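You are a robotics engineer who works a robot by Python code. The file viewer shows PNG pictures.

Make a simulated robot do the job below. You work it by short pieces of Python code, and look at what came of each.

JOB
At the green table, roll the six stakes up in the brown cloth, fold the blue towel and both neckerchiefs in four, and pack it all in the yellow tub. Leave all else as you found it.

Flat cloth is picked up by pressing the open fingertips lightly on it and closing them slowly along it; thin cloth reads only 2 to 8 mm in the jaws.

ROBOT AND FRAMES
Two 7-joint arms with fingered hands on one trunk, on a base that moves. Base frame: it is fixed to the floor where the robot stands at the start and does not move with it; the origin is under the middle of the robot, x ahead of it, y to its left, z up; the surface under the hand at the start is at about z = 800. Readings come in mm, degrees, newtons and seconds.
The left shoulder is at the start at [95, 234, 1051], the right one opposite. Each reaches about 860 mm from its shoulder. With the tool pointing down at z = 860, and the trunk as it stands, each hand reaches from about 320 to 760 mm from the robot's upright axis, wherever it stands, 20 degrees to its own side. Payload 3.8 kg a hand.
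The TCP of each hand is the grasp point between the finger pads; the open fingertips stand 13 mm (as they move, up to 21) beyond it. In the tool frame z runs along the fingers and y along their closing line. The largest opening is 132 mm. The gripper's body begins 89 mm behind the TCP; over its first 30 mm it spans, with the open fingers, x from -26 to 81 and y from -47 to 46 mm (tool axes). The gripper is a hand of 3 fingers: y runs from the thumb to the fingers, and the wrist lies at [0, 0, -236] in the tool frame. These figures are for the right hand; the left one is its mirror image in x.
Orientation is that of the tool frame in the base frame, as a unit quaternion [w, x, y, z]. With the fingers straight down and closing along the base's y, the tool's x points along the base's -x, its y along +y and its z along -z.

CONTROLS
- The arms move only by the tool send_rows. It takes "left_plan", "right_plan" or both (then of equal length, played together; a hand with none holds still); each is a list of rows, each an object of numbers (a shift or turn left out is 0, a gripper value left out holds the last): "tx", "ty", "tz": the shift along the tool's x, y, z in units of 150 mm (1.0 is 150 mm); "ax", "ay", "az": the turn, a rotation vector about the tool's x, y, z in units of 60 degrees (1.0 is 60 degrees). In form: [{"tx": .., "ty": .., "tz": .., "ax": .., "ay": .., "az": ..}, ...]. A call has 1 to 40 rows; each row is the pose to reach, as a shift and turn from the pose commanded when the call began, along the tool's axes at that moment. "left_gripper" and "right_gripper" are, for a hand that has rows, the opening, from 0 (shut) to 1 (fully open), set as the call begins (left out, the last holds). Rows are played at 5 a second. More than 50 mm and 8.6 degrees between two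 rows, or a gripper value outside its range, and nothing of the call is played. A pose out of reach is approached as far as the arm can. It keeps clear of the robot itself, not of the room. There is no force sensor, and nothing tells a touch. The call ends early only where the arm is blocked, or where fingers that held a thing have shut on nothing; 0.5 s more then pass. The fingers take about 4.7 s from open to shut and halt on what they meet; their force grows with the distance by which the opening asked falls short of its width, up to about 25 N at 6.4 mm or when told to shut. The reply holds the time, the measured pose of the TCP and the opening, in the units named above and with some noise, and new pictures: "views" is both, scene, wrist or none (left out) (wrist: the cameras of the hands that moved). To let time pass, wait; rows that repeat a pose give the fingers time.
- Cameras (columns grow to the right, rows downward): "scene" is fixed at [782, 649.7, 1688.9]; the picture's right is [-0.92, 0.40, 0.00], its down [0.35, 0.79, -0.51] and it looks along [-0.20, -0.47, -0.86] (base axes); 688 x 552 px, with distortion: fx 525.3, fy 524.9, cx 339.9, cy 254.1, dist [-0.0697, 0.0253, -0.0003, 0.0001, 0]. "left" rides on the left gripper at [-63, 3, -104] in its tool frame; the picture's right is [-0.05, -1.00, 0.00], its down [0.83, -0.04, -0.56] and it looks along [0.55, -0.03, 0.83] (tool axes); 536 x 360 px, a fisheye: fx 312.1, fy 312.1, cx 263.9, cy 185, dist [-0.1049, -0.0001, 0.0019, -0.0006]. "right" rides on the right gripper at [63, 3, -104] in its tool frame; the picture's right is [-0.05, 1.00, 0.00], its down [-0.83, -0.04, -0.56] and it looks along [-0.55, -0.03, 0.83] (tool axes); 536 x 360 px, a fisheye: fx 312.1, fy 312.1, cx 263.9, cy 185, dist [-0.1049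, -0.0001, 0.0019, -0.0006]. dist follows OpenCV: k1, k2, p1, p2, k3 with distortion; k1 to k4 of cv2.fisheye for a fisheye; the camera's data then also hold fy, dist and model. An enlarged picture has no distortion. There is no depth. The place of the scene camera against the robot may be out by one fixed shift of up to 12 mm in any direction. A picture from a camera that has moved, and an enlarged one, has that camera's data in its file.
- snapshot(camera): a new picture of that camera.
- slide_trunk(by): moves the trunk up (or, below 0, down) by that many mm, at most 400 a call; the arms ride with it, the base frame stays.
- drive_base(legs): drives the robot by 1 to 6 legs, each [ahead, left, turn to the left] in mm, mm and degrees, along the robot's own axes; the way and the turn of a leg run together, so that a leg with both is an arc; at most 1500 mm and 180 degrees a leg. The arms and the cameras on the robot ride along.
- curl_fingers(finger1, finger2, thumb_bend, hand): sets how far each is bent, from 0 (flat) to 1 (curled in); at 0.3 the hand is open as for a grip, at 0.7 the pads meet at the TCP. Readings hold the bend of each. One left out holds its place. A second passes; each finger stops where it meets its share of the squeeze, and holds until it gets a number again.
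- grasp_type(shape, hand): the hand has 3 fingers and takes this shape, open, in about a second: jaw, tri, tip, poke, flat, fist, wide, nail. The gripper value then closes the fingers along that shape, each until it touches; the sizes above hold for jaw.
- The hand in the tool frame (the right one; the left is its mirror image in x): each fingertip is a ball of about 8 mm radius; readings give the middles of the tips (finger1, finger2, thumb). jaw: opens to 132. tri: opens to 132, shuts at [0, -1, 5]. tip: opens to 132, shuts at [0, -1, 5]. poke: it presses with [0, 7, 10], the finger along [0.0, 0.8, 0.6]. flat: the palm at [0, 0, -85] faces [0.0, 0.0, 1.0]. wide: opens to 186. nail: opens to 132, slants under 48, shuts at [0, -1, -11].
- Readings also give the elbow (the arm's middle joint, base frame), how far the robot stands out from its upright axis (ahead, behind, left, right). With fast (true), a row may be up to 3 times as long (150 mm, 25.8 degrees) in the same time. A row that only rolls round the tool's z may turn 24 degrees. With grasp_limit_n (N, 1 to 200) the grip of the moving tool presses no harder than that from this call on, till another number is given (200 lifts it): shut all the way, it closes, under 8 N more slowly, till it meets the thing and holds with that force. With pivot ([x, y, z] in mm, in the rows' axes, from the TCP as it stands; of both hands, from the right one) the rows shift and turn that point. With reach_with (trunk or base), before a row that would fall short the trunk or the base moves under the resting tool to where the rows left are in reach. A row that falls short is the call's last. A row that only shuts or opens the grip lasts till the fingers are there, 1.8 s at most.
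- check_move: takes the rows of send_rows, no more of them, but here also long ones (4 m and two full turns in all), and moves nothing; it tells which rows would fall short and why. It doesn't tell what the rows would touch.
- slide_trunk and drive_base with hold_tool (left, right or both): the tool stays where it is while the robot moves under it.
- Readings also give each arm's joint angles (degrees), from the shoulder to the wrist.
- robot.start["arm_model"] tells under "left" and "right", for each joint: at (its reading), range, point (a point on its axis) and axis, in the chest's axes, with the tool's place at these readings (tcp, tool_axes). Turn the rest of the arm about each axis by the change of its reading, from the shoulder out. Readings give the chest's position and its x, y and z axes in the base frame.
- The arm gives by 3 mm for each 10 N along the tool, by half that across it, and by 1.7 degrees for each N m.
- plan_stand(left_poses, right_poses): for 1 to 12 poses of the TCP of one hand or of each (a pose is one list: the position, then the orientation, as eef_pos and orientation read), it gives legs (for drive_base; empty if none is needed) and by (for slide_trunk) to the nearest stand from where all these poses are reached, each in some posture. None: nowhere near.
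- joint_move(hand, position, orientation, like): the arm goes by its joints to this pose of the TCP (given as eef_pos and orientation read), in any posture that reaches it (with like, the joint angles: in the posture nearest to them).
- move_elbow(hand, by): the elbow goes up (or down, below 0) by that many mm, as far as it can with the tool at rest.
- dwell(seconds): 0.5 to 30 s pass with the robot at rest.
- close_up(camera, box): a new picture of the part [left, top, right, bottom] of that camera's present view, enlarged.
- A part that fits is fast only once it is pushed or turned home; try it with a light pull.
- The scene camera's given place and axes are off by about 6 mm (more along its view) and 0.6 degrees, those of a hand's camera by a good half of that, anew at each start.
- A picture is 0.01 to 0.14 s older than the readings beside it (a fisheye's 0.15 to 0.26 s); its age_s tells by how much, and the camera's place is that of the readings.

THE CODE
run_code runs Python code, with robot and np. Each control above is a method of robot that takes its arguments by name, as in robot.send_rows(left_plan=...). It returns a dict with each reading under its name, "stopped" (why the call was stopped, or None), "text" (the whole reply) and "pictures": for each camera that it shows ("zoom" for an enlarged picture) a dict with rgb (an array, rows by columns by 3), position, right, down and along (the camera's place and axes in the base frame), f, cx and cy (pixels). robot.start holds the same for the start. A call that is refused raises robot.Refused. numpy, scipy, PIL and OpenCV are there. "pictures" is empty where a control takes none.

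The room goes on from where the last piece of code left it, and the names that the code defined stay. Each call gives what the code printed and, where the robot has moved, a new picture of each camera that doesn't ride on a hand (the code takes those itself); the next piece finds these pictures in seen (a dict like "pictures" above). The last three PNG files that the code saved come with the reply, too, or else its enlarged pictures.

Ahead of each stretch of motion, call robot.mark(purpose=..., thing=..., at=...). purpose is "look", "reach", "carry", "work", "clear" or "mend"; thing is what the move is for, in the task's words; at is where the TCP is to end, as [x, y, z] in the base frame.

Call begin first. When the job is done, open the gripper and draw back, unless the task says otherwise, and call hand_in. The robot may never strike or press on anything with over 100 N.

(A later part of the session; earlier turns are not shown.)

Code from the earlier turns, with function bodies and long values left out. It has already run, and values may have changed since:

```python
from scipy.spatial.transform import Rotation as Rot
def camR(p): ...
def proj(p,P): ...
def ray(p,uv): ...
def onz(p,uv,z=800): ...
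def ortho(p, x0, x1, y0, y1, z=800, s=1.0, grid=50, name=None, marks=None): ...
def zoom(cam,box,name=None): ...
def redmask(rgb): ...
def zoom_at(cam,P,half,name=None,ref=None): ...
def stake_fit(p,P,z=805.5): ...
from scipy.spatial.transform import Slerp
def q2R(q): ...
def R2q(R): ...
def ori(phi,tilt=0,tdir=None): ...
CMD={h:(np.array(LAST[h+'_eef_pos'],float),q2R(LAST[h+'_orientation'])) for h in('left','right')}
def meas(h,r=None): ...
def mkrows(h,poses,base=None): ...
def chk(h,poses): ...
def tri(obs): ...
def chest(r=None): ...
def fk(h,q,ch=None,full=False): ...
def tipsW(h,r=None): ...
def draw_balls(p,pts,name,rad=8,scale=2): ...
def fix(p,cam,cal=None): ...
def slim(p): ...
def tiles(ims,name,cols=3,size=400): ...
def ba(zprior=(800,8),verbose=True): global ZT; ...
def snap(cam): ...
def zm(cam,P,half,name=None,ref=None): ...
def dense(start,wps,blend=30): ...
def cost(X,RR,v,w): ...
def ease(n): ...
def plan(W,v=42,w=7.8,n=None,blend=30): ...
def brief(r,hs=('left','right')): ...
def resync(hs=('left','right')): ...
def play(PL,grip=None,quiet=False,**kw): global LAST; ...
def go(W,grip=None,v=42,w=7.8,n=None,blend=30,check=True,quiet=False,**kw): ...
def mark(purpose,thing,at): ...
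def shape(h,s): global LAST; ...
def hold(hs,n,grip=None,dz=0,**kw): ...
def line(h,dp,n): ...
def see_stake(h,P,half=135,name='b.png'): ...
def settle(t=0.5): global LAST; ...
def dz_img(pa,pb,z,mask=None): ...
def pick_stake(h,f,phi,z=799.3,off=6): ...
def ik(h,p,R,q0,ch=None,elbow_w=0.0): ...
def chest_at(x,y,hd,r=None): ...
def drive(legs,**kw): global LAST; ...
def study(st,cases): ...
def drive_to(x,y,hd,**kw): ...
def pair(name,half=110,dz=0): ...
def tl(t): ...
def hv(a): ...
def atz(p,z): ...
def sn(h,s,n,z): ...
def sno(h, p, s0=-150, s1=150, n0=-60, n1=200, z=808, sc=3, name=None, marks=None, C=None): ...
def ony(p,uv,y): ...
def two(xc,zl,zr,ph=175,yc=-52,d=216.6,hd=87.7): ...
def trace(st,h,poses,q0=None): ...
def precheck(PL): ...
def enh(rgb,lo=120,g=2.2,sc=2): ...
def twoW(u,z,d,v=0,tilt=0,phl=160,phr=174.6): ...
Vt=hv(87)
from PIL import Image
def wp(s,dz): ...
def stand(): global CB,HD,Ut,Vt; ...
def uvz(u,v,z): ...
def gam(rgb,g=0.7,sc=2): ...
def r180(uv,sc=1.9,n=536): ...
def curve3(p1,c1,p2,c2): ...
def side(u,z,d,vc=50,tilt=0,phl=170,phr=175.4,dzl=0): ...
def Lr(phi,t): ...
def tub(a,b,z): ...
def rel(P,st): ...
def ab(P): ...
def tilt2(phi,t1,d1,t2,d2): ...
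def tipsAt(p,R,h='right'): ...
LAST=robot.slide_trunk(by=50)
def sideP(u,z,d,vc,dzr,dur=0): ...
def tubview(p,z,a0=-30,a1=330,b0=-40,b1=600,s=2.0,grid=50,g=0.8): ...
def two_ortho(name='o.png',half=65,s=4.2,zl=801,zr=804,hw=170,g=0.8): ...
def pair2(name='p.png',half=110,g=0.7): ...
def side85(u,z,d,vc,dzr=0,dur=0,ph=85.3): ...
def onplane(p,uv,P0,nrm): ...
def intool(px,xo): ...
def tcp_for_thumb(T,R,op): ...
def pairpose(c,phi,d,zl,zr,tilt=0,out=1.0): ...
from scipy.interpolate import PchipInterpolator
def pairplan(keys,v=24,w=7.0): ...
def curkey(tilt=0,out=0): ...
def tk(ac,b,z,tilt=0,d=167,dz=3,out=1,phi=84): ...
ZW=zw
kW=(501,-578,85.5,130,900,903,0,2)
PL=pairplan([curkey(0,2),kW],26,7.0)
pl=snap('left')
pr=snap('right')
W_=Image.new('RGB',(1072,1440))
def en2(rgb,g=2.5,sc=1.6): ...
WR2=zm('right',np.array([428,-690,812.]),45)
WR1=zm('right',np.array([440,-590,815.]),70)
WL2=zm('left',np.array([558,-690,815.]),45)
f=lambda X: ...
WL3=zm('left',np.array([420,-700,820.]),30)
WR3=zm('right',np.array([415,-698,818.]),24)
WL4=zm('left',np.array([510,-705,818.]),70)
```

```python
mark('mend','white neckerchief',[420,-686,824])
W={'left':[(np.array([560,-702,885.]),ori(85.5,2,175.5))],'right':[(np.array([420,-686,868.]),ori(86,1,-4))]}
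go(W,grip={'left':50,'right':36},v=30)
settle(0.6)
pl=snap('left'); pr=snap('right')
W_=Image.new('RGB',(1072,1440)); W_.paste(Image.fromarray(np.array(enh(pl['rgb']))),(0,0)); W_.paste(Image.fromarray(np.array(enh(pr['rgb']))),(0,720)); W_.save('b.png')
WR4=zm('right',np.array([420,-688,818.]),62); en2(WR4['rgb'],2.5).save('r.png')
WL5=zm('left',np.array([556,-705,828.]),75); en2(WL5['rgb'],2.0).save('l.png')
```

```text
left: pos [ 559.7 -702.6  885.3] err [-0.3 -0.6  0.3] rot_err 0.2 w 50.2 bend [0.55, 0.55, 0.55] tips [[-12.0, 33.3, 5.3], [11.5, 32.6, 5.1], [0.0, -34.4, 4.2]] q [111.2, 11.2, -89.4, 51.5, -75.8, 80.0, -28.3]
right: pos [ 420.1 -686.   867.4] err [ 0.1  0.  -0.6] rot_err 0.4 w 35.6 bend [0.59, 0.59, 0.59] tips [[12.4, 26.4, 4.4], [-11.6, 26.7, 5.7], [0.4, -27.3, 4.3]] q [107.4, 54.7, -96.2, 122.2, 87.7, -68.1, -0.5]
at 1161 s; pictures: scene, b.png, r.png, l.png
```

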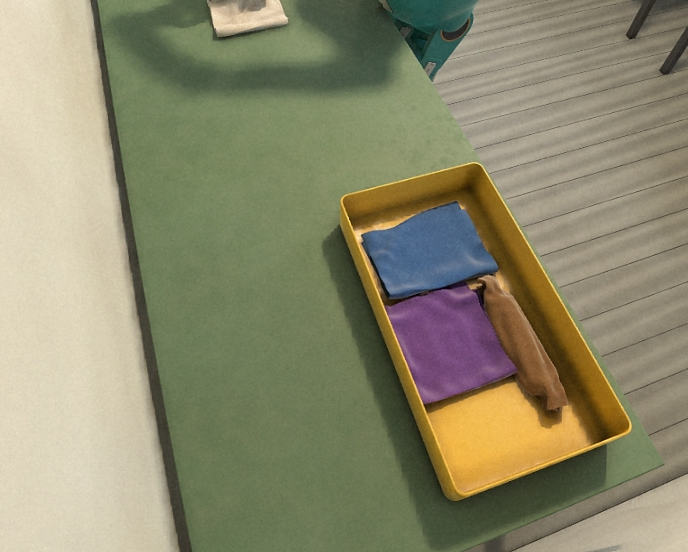

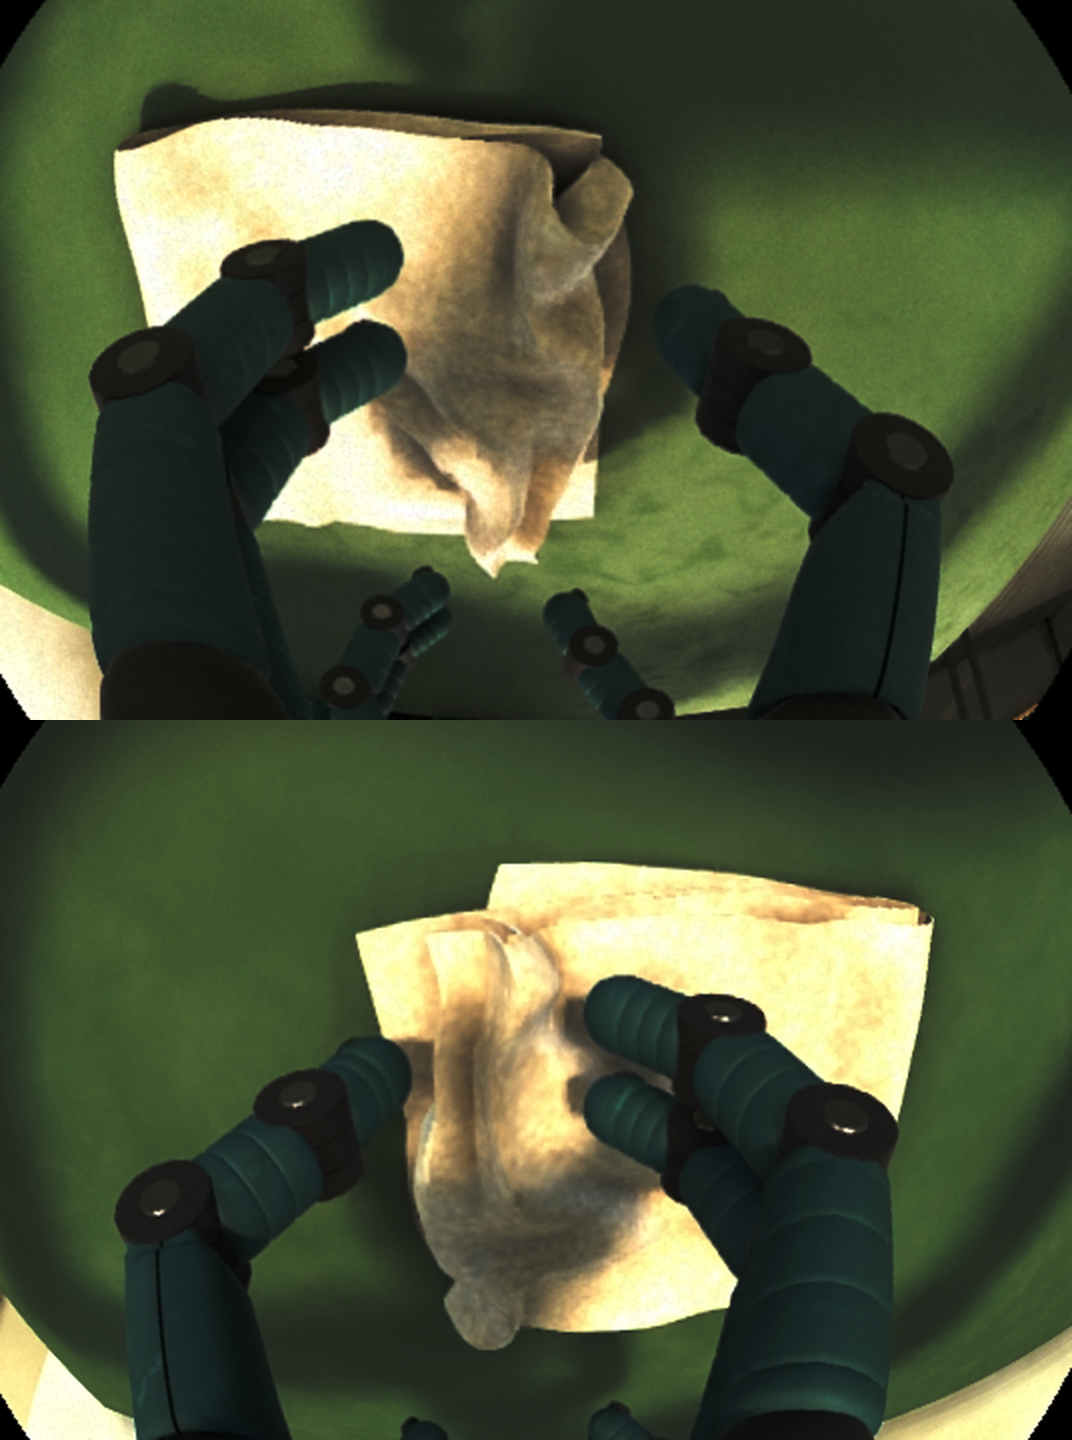

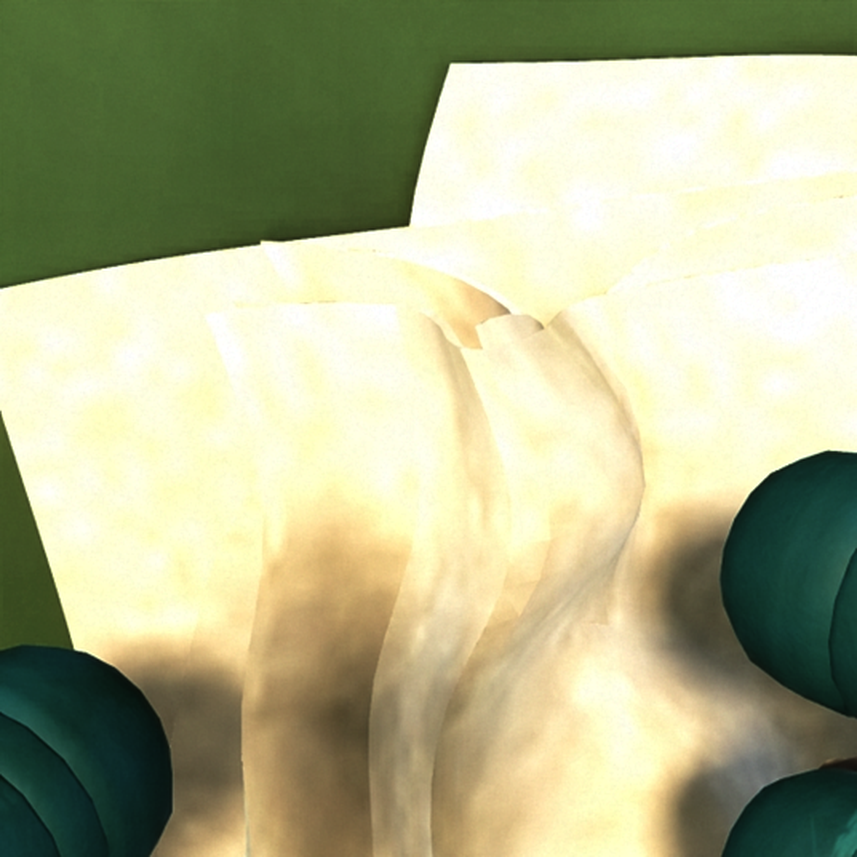

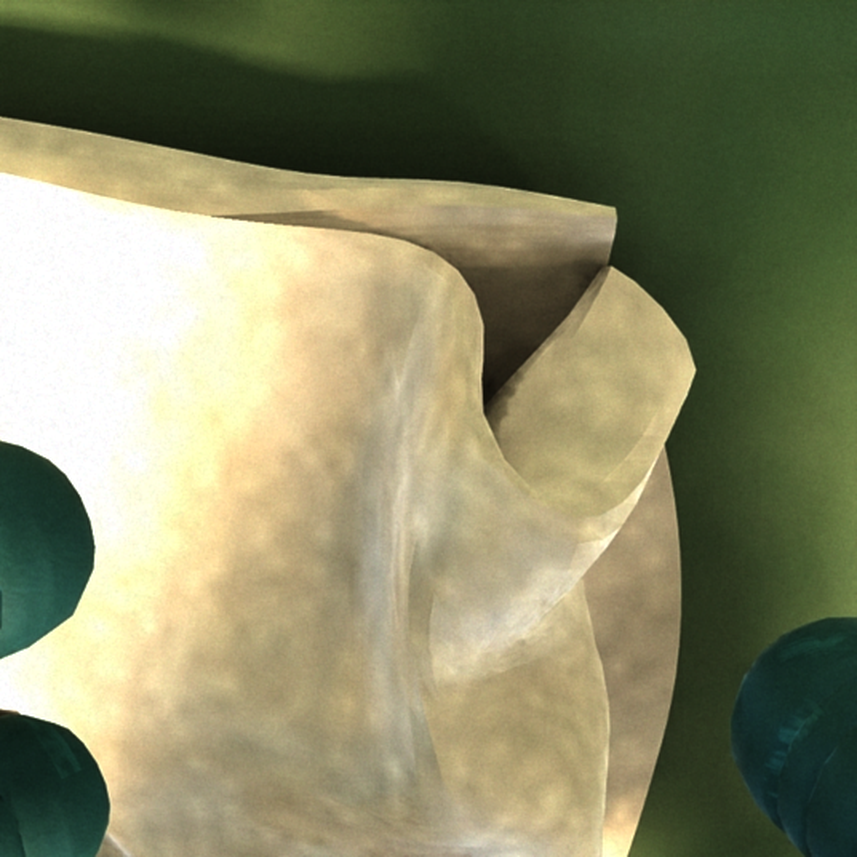

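```python
def t2(nm,a,ua,b,ub,sa=1.6,sb=1.6):
    X,e=tri([(a,[np.array(ua)/sa]),(b,[np.array(ub)/sb])]); print(nm,X.round(1),round(e[0],1)); return X
t2('L4 corner',WR4,(210,315),WR3,(230,327)); t2('L3 corner',WR4,(262,243),WR3,(463,256)); t2('L4 crest',WR4,(470,347),WR3,(445,355)); t2('L1 corner',WR4,(450,65),WR3,(632,29))
t2('L4 foot',WR4,(548,325),WR3,(770,333))
t2('L4 crest/left',WR4,(470,347),pl,(490,570),1.6,2); t2('L3 corner/left',WR4,(262,243),pl,(494,577),1.6,2); t2('L4 corner/left',WR4,(210,315),pl,(538,562),1.6,2)
t2('arch top',WL5,(590,515),WL2,(745,598)); t2('top F1 corner',WL5,(608,267),WL2,(700,345)); t2('arch inner end',WL5,(435,678),WL2,(520,760)); t2('bottom F1 corner',WL5,(616,208),WL2,(748,290)); t2('arch foot',WL5,(455,270),WL2,(555,335)); t2('arch back',WL5,(695,370),WL2,(762,420))
t2('arch top/right',WL5,(590,515),pr,(487,1348-720),1.6,2)
a=ortho(dict(WR4,rgb=np.array(gam(WR4['rgb'],3,1))),385,455,-730,-650,822,8,10,marks=tipsW('right'))
b=ortho(dict(WL5,rgb=np.array(gam(WL5['rgb'],2,1))),520,590,-745,-665,832,8,10,marks=tipsW('left'))
O=Image.new('RGB',(1280,560)); O.paste(b,(0,0)); O.paste(a,(640,0)); O.save('o.png')
```

```text
L4 corner [ 402.1 -702.9  826.8] 0.0
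L3 corner [ 403.8 -701.8  805.2] 0.1
L4 crest [ 403.2 -683.1  836.8] 0.0
L1 corner [ 391.8 -684.   803.5] 0.1
L4 foot [ 410.2 -678.2  813.7] 0.6
L4 crest/left [ 405.5 -683.8  830.7] 0.2
L3 corner/left [ 397.  -691.2  830. ] 6.2
L4 corner/left [ 402.9 -704.   824.5] 0.5
arch top [ 554.8 -721.5  836.2] 0.2
top F1 corner [ 572.5 -725.1  810.9] 0.3
arch inner end [ 536.5 -705.2  836.8] 0.2
bottom F1 corner [ 579.3 -725.2  814.2] 0.6
arch foot [ 573.7 -708.2  812.5] 0.4
arch back [ 562.6 -735.5  811.2] 1.4
arch top/right [ 558.8 -716.8  843.2] 3.9
at 1161 s; pictures: o.png
```

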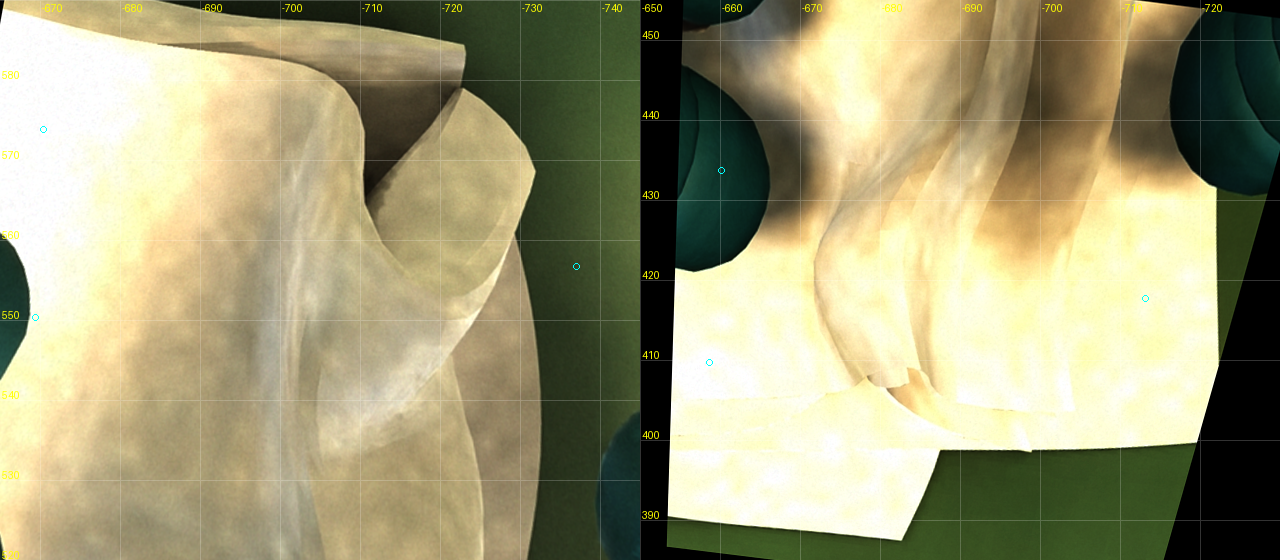

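```python
RLw=ori(85.5,1,175.5); RRw=ori(86,1,-4)
pL=np.array([552,-713,828.]); pR=np.array([422,-687,823.8])
go({'left':[(pL+[1,1,20],RLw),(pL,RLw)],'right':[(pR+[0,0,18],RRw),(pR,RRw)]},v=14,blend=6,quiet=True)
n=11
PL={'left':[(pL+np.array([0.3,4,-0.5])*min(1,(i+1)/8),RLw) for i in range(n)],'right':[(pR+np.array([0.5,7,0.])*min(1,(i+1)/6),RRw) for i in range(n)]}
play(PL,{'left':0,'right':0})
a=zm('left',tipsW('left').mean(0),95); b=zm('right',tipsW('right').mean(0),95)
W_=Image.new('RGB',(1608,804)); W_.paste(gam(a['rgb'],1.6,1.5),(0,0)); W_.paste(gam(b['rgb'],2.2,1.5),(804,0)); W_.save('p.png')
```

```text
left: pos [ 552.5 -710.1  827.4] err [ 0.2 -1.1 -0.1] rot_err 0.2 w 0.0 bend [0.71, 0.7, 0.7] tips [[-12.2, 5.6, 6.3], [11.9, 6.4, 5.3], [-0.4, -9.5, 5.2]] q [107.0, 7.8, -92.0, 50.1, -79.1, 75.0, -27.1]
right: pos [ 422.4 -680.3  823.5] err [-0.1 -0.3 -0.3] rot_err 0.4 w 0.0 bend [0.71, 0.7, 0.7] tips [[12.1, 6.3, 6.0], [-11.8, 6.6, 6.6], [-0.1, -7.7, 5.1]] q [104.0, 50.8, -99.3, 119.3, 82.3, -65.1, 1.3]
at 1166 s; pictures: scene, p.png
```

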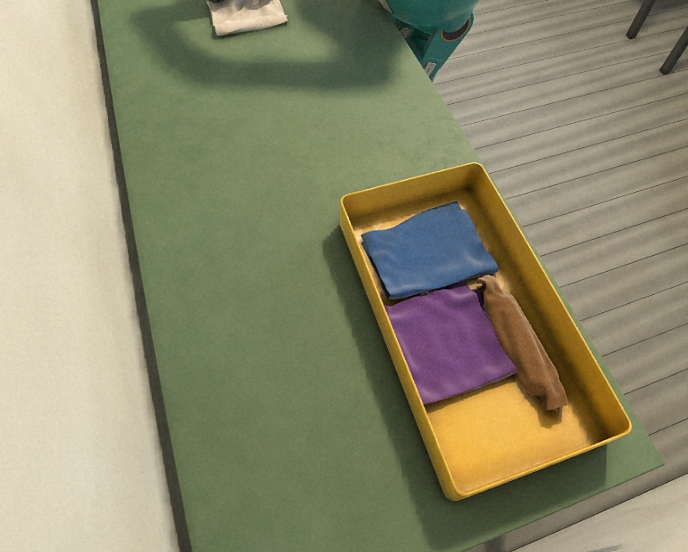

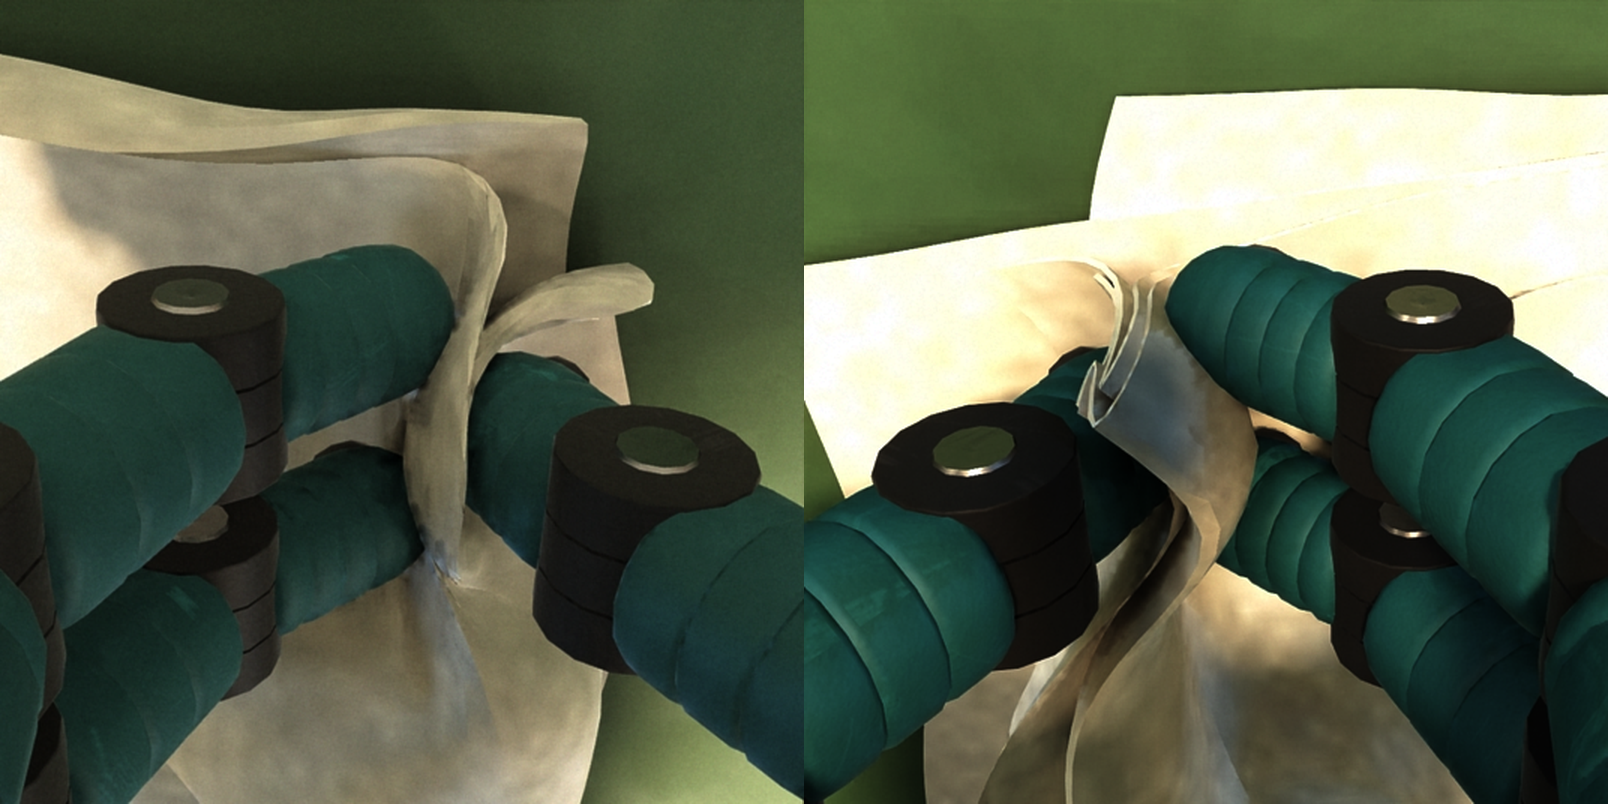

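```python
st=tuple(LAST['robot x, y, heading'])
def wk(u,v,z,d=142,dzl=-12,phi=None,tilt=0,out=1):
    c=uvz(u,v,0); return (c[0],c[1],HD+90 if phi is None else phi,d,z+dzl,z,tilt,out)
k0=curkey(0,1); print(k0, rel(CMD['left'][0],st),rel(CMD['right'][0],st))
keysU=[k0,wk(452,-72,880,136,0,80),wk(450,-40,960,140,-8,83),wk(448,-52,1070,142,-14),wk(446,-95,1172,142,-18)]
keysL=[wk(446,-95,1172,142,-18),wk(446,-60,1135,142,-18),wk(446,20,1060,142,-16),wk(446,120,950,142,-10),wk(446,215,850,142,-4),wk(446,235,828,142,-3)]
for i,h in enumerate(('left','right')):
    for row in trace(st,h,[pairpose(k[:2],*k[2:])[i] for k in keysU[1:]+keysL[1:]]): print(h,row)
PL=pairplan(keysU,30,7); print(precheck(PL),len(PL['left']))
```

```text
(np.float64(487.4), np.float64(-694.5), np.float64(77.40577551017361), np.float64(133.0001503758548), np.float64(827.5), np.float64(823.8), 0, 1) (517.740277049322, -111.05055389727364, 827.5) (386.0005274900697, -92.78368809972991, 823.8)
left (0, [111, 18, -90, 62, -78, 78, -30], [436, -412, 1177])
left (0, [116, 27, -87, 70, -74, 83, -26], [439, -372, 1221])
left (0, [124, 26, -83, 63, -69, 92, -27], [424, -386, 1272])
left (0, [135, 14, -81, 36, -66, 105, -36], [383, -465, 1305])
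left (0, [130, 24, -81, 55, -66, 99, -30], [410, -406, 1297])
left (0, [121, 39, -83, 77, -70, 91, -27], [430, -313, 1270])
left (0, [110, 52, -88, 91, -78, 80, -30], [425, -224, 1224])
left (0, [99, 61, -93, 93, -84, 70, -38], [404, -166, 1183])
left (0, [97, 62, -94, 92, -85, 68, -41], [400, -157, 1174])
right (0, [110, 49, -95, 119, 91, -70, 8], [376, -930, 1219])
right (0, [118, 48, -88, 117, 102, -76, 4], [373, -912, 1261])
right (0, [126, 54, -80, 114, 115, -87, -3], [344, -929, 1311])
right (0, [133, 62, -74, 107, 125, -99, -11], [307, -955, 1344])
right (0, [131, 56, -76, 109, 122, -94, -7], [328, -931, 1335])
right (0, [128, 41, -81, 106, 114, -85, 1], [369, -861, 1310])
right (0, [123, 21, -88, 92, 105, -76, 5], [397, -757, 1250])
right (0, [116, -2, -93, 66, 101, -72, 0], [377, -653, 1172])
right (0, [114, -7, -93, 57, 100, -72, -3], [364, -629, 1151])
True 15
at 1169 s; pictures: scene
```

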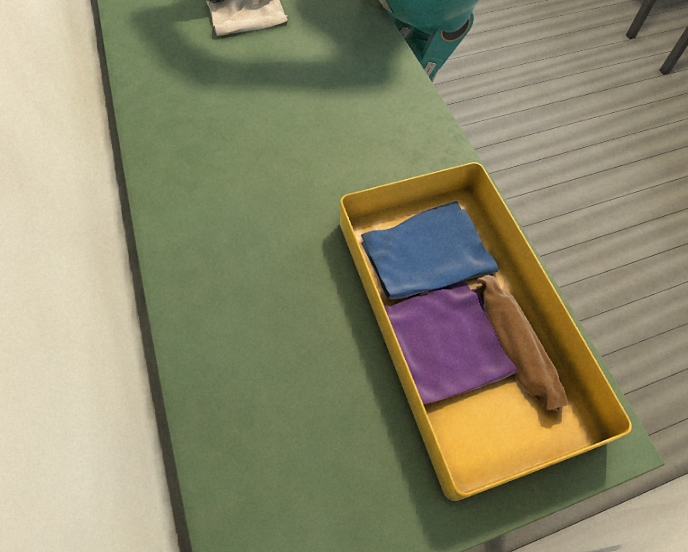

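```python
keysU=[k0,wk(452,-72,880,136,0,83),wk(450,-40,960,140,-8,85),wk(448,-52,1070,142,-14),wk(446,-92,1172,142,-18)]
PL=pairplan(keysU,26,7); assert precheck(PL)
mark('mend','white neckerchief',PL['right'][-1][0])
play(PL); settle(1.0)
zs=zm('scene',uvz(446,-92,850),55); en2(zs['rgb'],1.6,1.5).save('z.png')
a=zm('left',uvz(520,-92,1000),110); b=zm('right',uvz(372,-92,1000),110)
W_=Image.new('RGB',(1608,804)); W_.paste(gam(a['rgb'],1.6,1.5),(0,0)); W_.paste(gam(b['rgb'],2.0,1.5),(804,0)); W_.save('p.png')
```

```text
left: pos [ 552.8 -690.9 1154. ] err [-0.3 -1.1  0. ] rot_err 0.2 w 0.0 bend [0.71, 0.7, 0.7] tips [[-12.2, 5.6, 6.3], [11.9, 6.4, 5.3], [-0.4, -9.5, 5.2]] q [134.6, 13.9, -81.3, 36.3, -65.0, 104.8, -36.5]
right: pos [ 411.7 -679.2 1171.9] err [ 0.1 -1.1 -0.1] rot_err 0.3 w 0.0 bend [0.71, 0.7, 0.7] tips [[12.1, 6.3, 6.0], [-11.7, 6.5, 7.1], [-0.1, -7.7, 5.1]] q [133.4, 61.2, -74.7, 107.0, 124.9, -98.7, -10.9]
at 1178 s; pictures: scene, z.png, p.png
```

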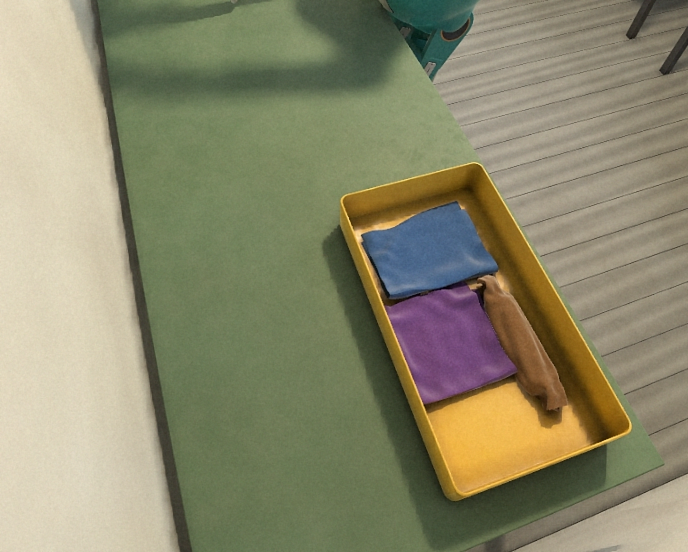

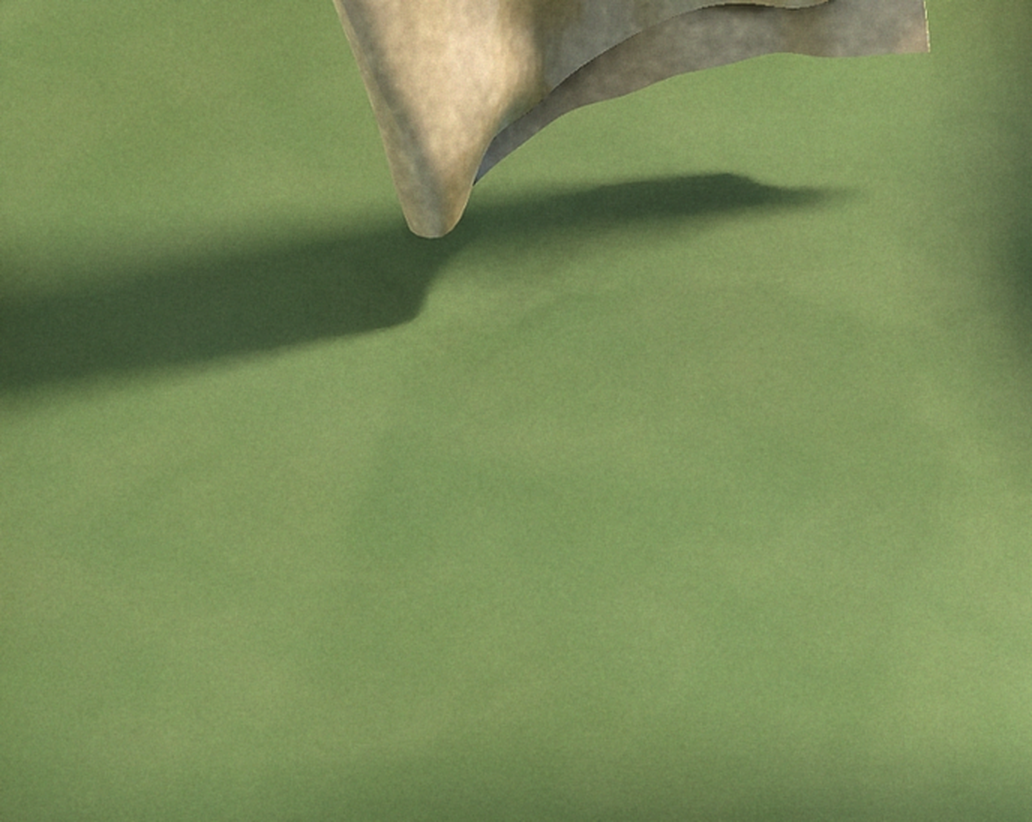

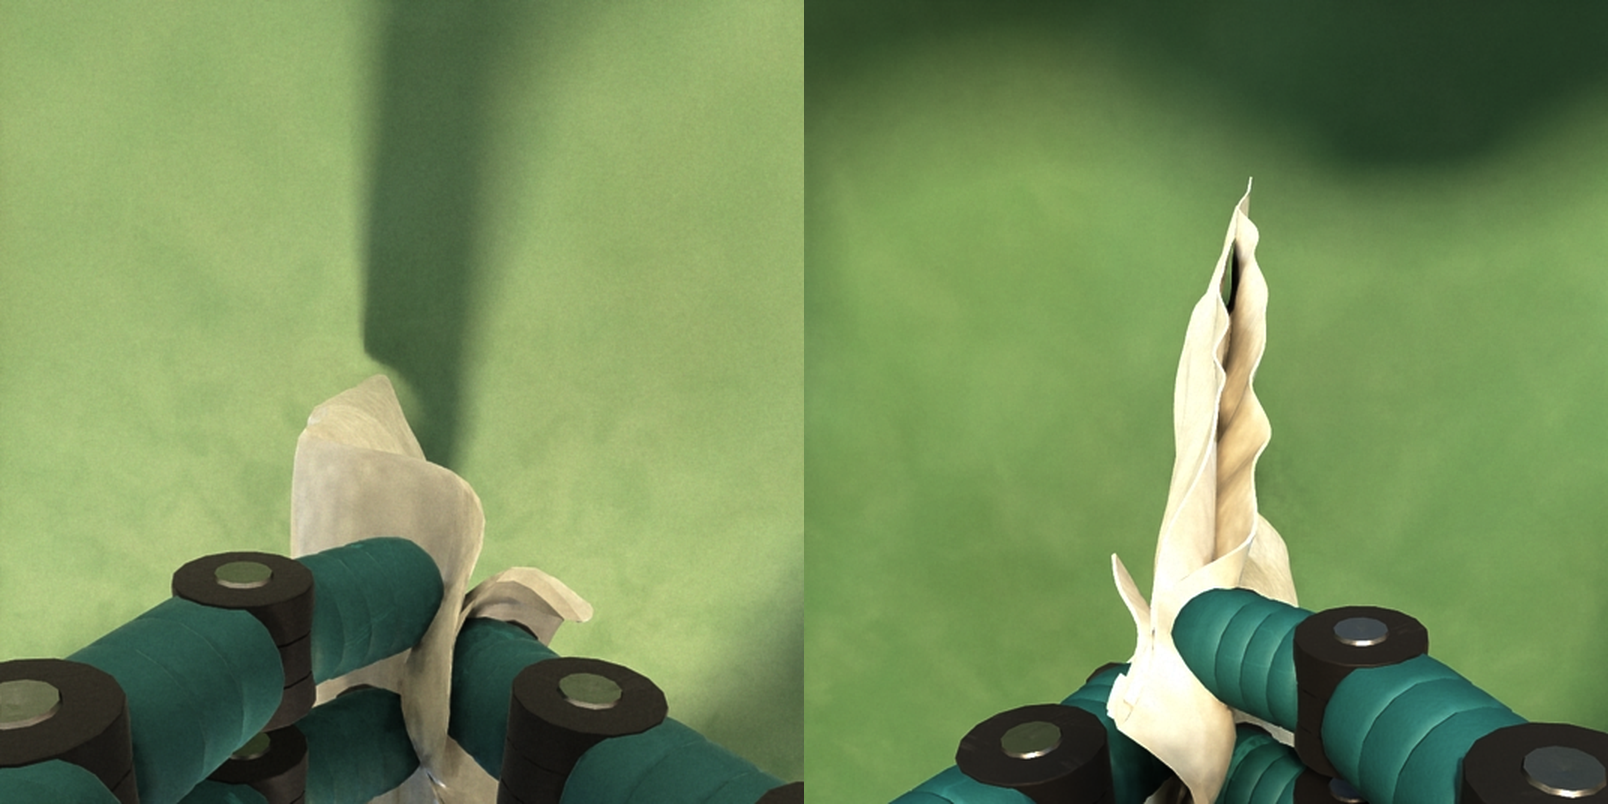

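```python
X=t2('L2 corner',zs,(930,52),b,(447,177),1.5,1.5); print(np.round(rel(X,st)))
X=t2('F1 low',zs,(428,237),a,(385,375),1.5,1.5); print(np.round(rel(X,st)))
for uv in [(930,52),(830,2),(780,55),(750,6),(428,237),(335,0)]:
    print(uv,np.round(rel(onplane(zs,np.array(uv)/1.5,uvz(400,-85,0),Vt)[0],st)))
b2=zm('right',uvz(340,-88,850),30); en2(b2['rgb'],2,1.6).save('r.png')
a2=zm('left',uvz(500,-85,850),45); en2(a2['rgb'],1.5,1.6).save('l.png')
```

```text
L2 corner [ 359.  -660.   847.5] 4.1
[321. -78. 848.]
F1 low [ 521.6 -677.1  820.1] 4.0
[485. -82. 820.]
(930, 52) [324. -85. 844.]
(830, 2) [352. -85. 865.]
(780, 55) [369. -85. 852.]
(750, 6) [376. -85. 868.]
(428, 237) [480. -85. 819.]
(335, 0) [494. -85. 894.]
at 1182 s; pictures: r.png, l.png
```

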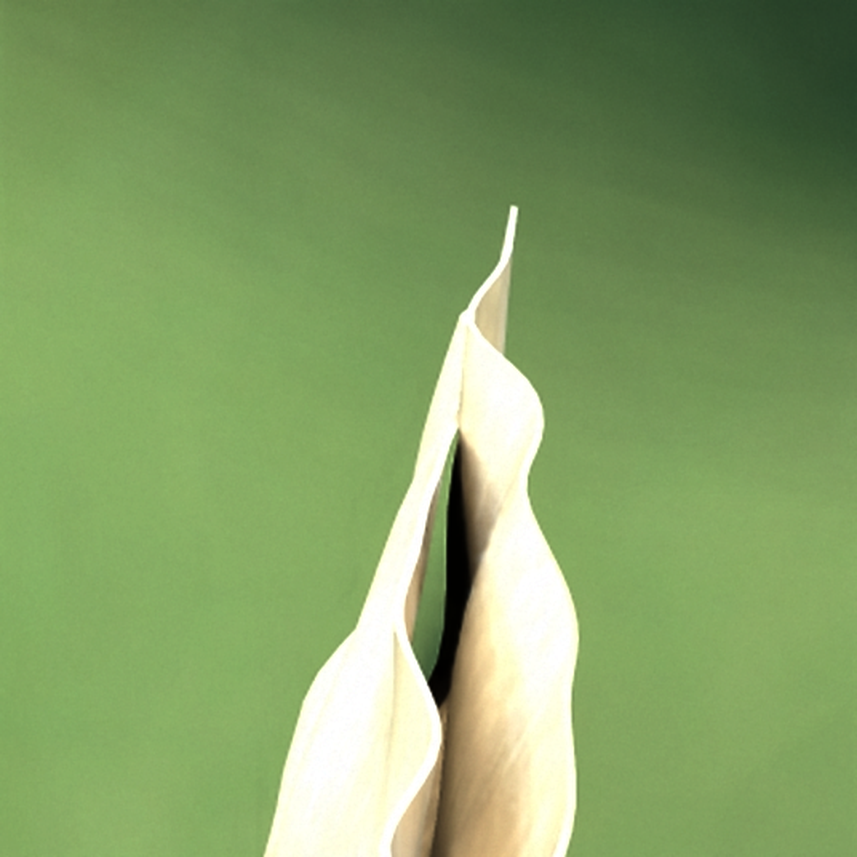

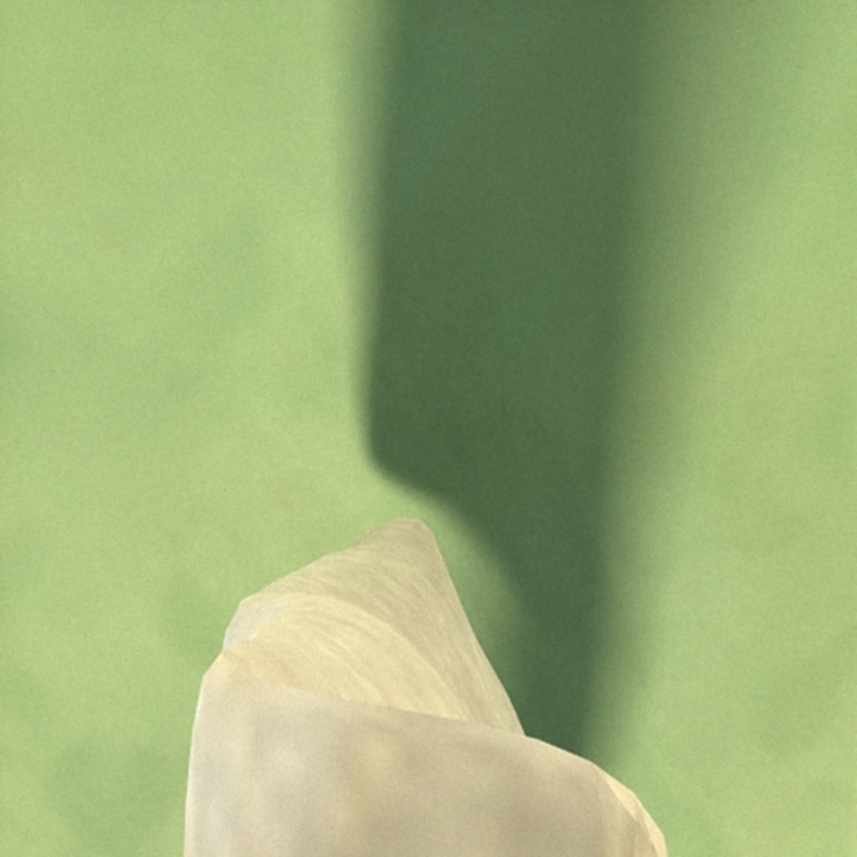

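```python
def wk2(u,v,z,d=142,dzl=0,dvl=0,tilt=0):
    # left is dvl ahead along v; tools keep their heading
    l=(uvz(u+d/2,v+dvl,z+dzl),tilt2(HD+90,tilt,HD+90,1,HD+180)); r=(uvz(u-d/2,v,z),tilt2(HD+90,tilt,HD+90,1,HD)); return l,r
def syncplan(P,v=24,w=7.0):
    """P: list of (left pose, right pose); both hands in step on one smooth path"""
    P=[(CMD['left'],CMD['right'])]+list(P); s=[0]
    for a,b in zip(P[:-1],P[1:]):
        s.append(s[-1]+max(max(np.linalg.norm(a[i][0]-b[i][0])/v,np.degrees((a[i][1].inv()*b[i][1]).magnitude())/w) for i in (0,1))+1e-6)
    n=1
    while ease(n)[1]<s[-1]*1.05: n+=1
    u=np.clip(ease(n)[0]*s[-1],0,s[-1]); out={}
    for i,h in enumerate(('left','right')):
        f=PchipInterpolator(s,np.array([p[i][0] for p in P]),axis=0); sl=Slerp(s,Rot.concatenate([p[i][1] for p in P]))
        out[h]=[(f(t),sl([t])[0]) for t in u]
    return out
P=[wk2(446,-72,1130,146,10,0),wk2(446,0,1085,146,9,5),wk2(446,80,1010,146,6,8),wk2(446,160,915,146,2,10),wk2(446,212,856,146,-2,12,3),wk2(446,228,835,146,-3,12,5)]
PL=syncplan(P,26); ok=precheck(PL); print(ok,len(PL['left']))
if ok:
    mark('mend','white neckerchief',PL['right'][-1][0])
    play(PL); settle(0.6)
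    zs=zm('scene',uvz(446,70,810),85); en2(zs['rgb'],1.8,1.5).save('z.png')
    pl=snap('left'); pr=snap('right')
    W_=Image.new('RGB',(1072,1440)); W_.paste(Image.fromarray(np.array(enh(pl['rgb']))),(0,0)); W_.paste(Image.fromarray(np.array(enh(pr['rgb']))),(0,720)); W_.save('b.png')
```

```text
True 22
left: pos [ 581.2 -359.   831.8] err [-1.1  0.  -0.2] rot_err 0.2 w 0.0 bend [0.71, 0.7, 0.7] tips [[-12.2, 5.6, 6.3], [11.9, 6.4, 5.3], [-0.4, -9.5, 5.2]] q [98.5, 60.3, -95.1, 92.0, -87.3, 71.9, -38.1]
right: pos [ 436.4 -358.9  834.9] err [ 0.6  0.1 -0.1] rot_err 0.2 w 0.0 bend [0.71, 0.7, 0.7] tips [[12.1, 6.3, 6.0], [-11.7, 6.5, 7.1], [-0.1, -7.7, 5.1]] q [114.3, -1.1, -94.1, 67.8, 99.3, -65.2, 0.8]
at 1191 s; pictures: scene, z.png, b.png
```

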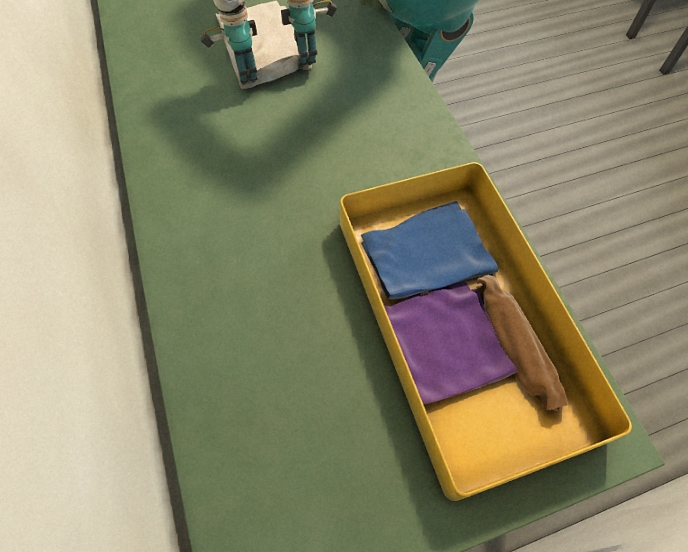

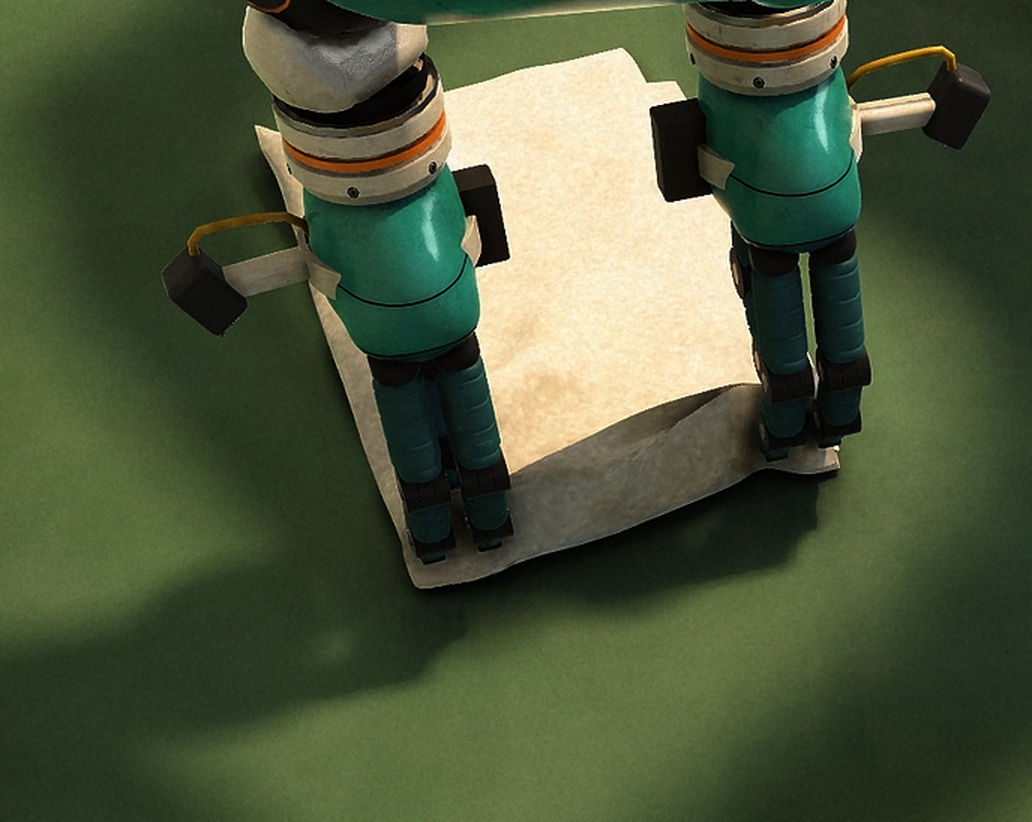

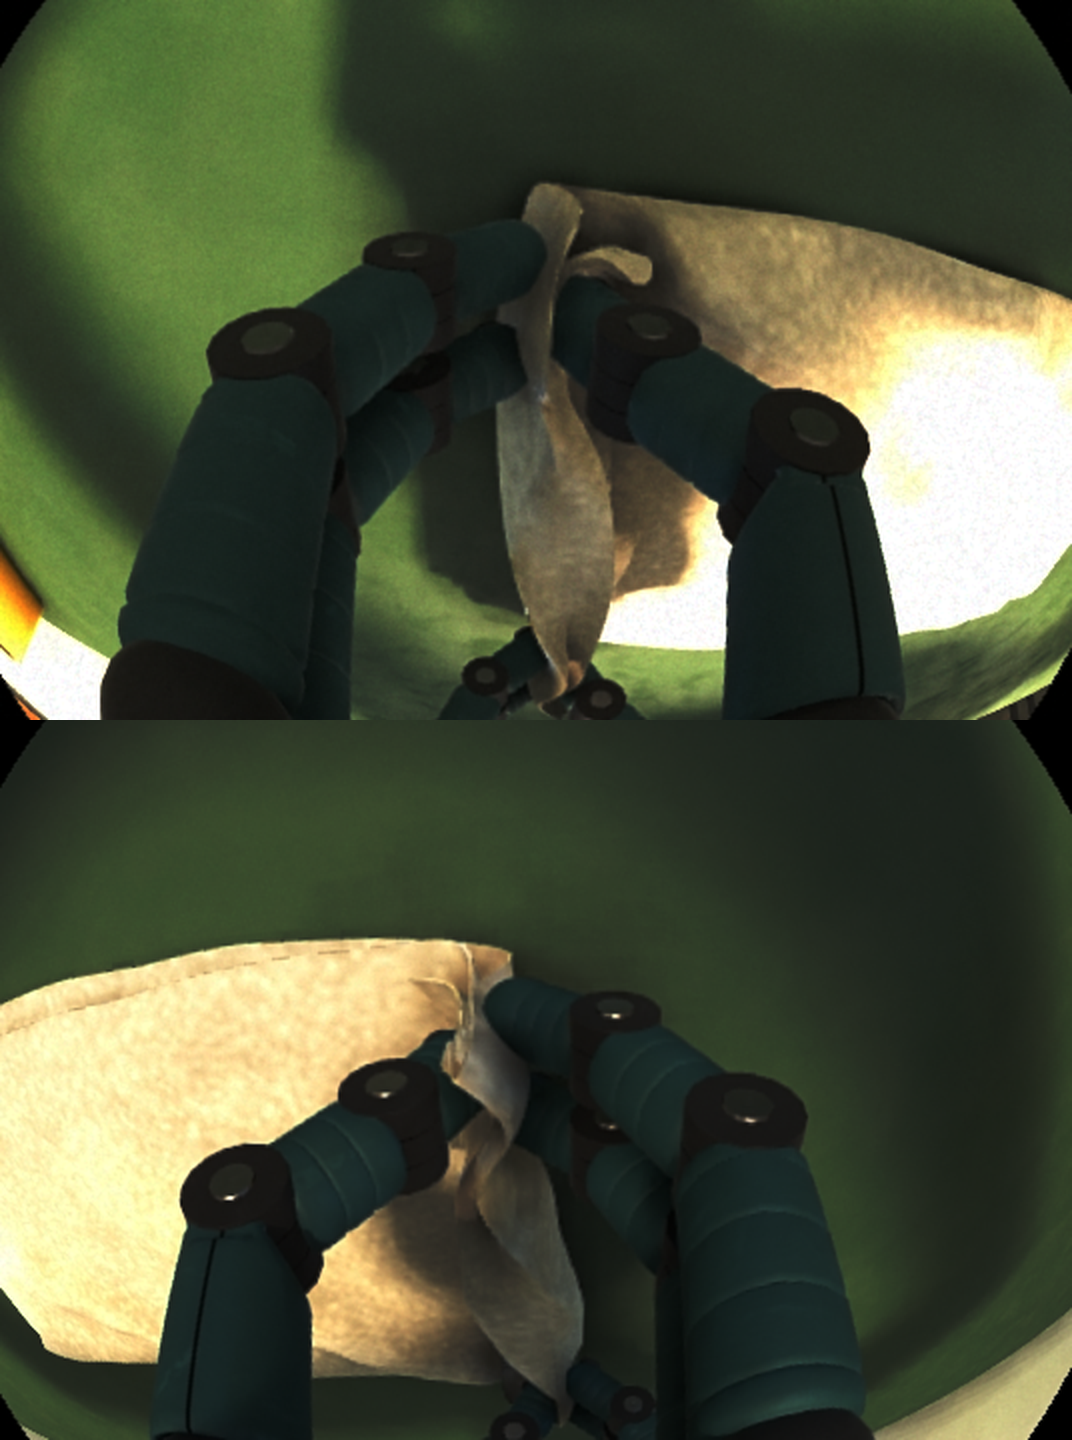

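```python
for nm,uv,z_ in (('L2',(620,48),806),('L1',(675,83),804),('F1',(255,125),818),('F1 near',(405,555),812)):
    print(nm,np.round(rel(onz(zs,np.array(uv)/1.5,z_)[0],st)))
print('open edge',[np.round(rel(x,st)).tolist() for x in onz(pr,np.array([[5,1000-720],[250,945-720],[420,938-720],[10,1032-720],[250,962-720]])/2,806)])
print('F1 edge',[np.round(rel(x,st)).tolist() for x in onz(pl,np.array([[620,197],[800,217],[1060,293]])/2,812)])
n=7; PL={'left':[],'right':[]}
for i in range(n):
    l,r=wk2(446,228+2.4*max(0,i-1),835+0.5*i,146,-3,12,5+0.6*i); PL['left'].append(l); PL['right'].append(r)
assert precheck(PL)
play(PL,{'left':38,'right':38},quiet=True)
P=[wk2(446,243,868,146,-3,12,8),wk2(442,225,900,136,-3,8,4),wk2(436,160,900,126,-3,2,0),wk2(432,118,885,122,-3,0,0)]
PL=syncplan(P,24); assert precheck(PL)
mark('reach','white neckerchief',uvz(371,112,815))
play(PL,{'left':66,'right':66}); settle(0.6)
pl=snap('left'); pr=snap('right')
W_=Image.new('RGB',(1072,1440)); W_.paste(Image.fromarray(np.array(enh(pl['rgb']))),(0,0)); W_.paste(Image.fromarray(np.array(enh(pr['rgb']))),(0,720)); W_.save('b.png')
zs=zm('scene',uvz(446,100,810),85); en2(zs['rgb'],1.8,1.5).save('z.png')
```

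```text
L2 [363. -76. 806.]
L1 [346. -45. 804.]
F1 [537. -57. 818.]
F1 near [538. 230. 812.]
open edge [[344.0, 74.0, 806.0], [348.0, 172.0, 806.0], [352.0, 214.0, 806.0], [355.0, 71.0, 806.0], [352.0, 171.0, 806.0]]
F1 edge [[540.0, 223.0, 812.0], [541.0, 183.0, 812.0], [541.0, 81.0, 812.0]]
left: pos [ 546.4 -479.4  882.1] err [-0.  -0.9  0.1] rot_err 0.2 w 65.3 bend [0.5, 0.5, 0.5] tips [[-11.7, 41.5, 5.7], [12.4, 41.4, 3.9], [0.5, -41.3, 4.0]] q [105.0, 51.7, -91.1, 96.7, -82.7, 74.3, -24.7]
right: pos [ 425.1 -469.2  885.2] err [ 0.3 -0.7  0.2] rot_err 0.3 w 65.2 bend [0.5, 0.5, 0.5] tips [[11.7, 40.2, 4.8], [-12.3, 40.3, 4.6], [0.1, -42.7, 3.5]] q [117.9, 17.9, -93.2, 93.3, 99.2, -69.9, 7.3]
at 1196 s; pictures: scene, b.png, z.png
```

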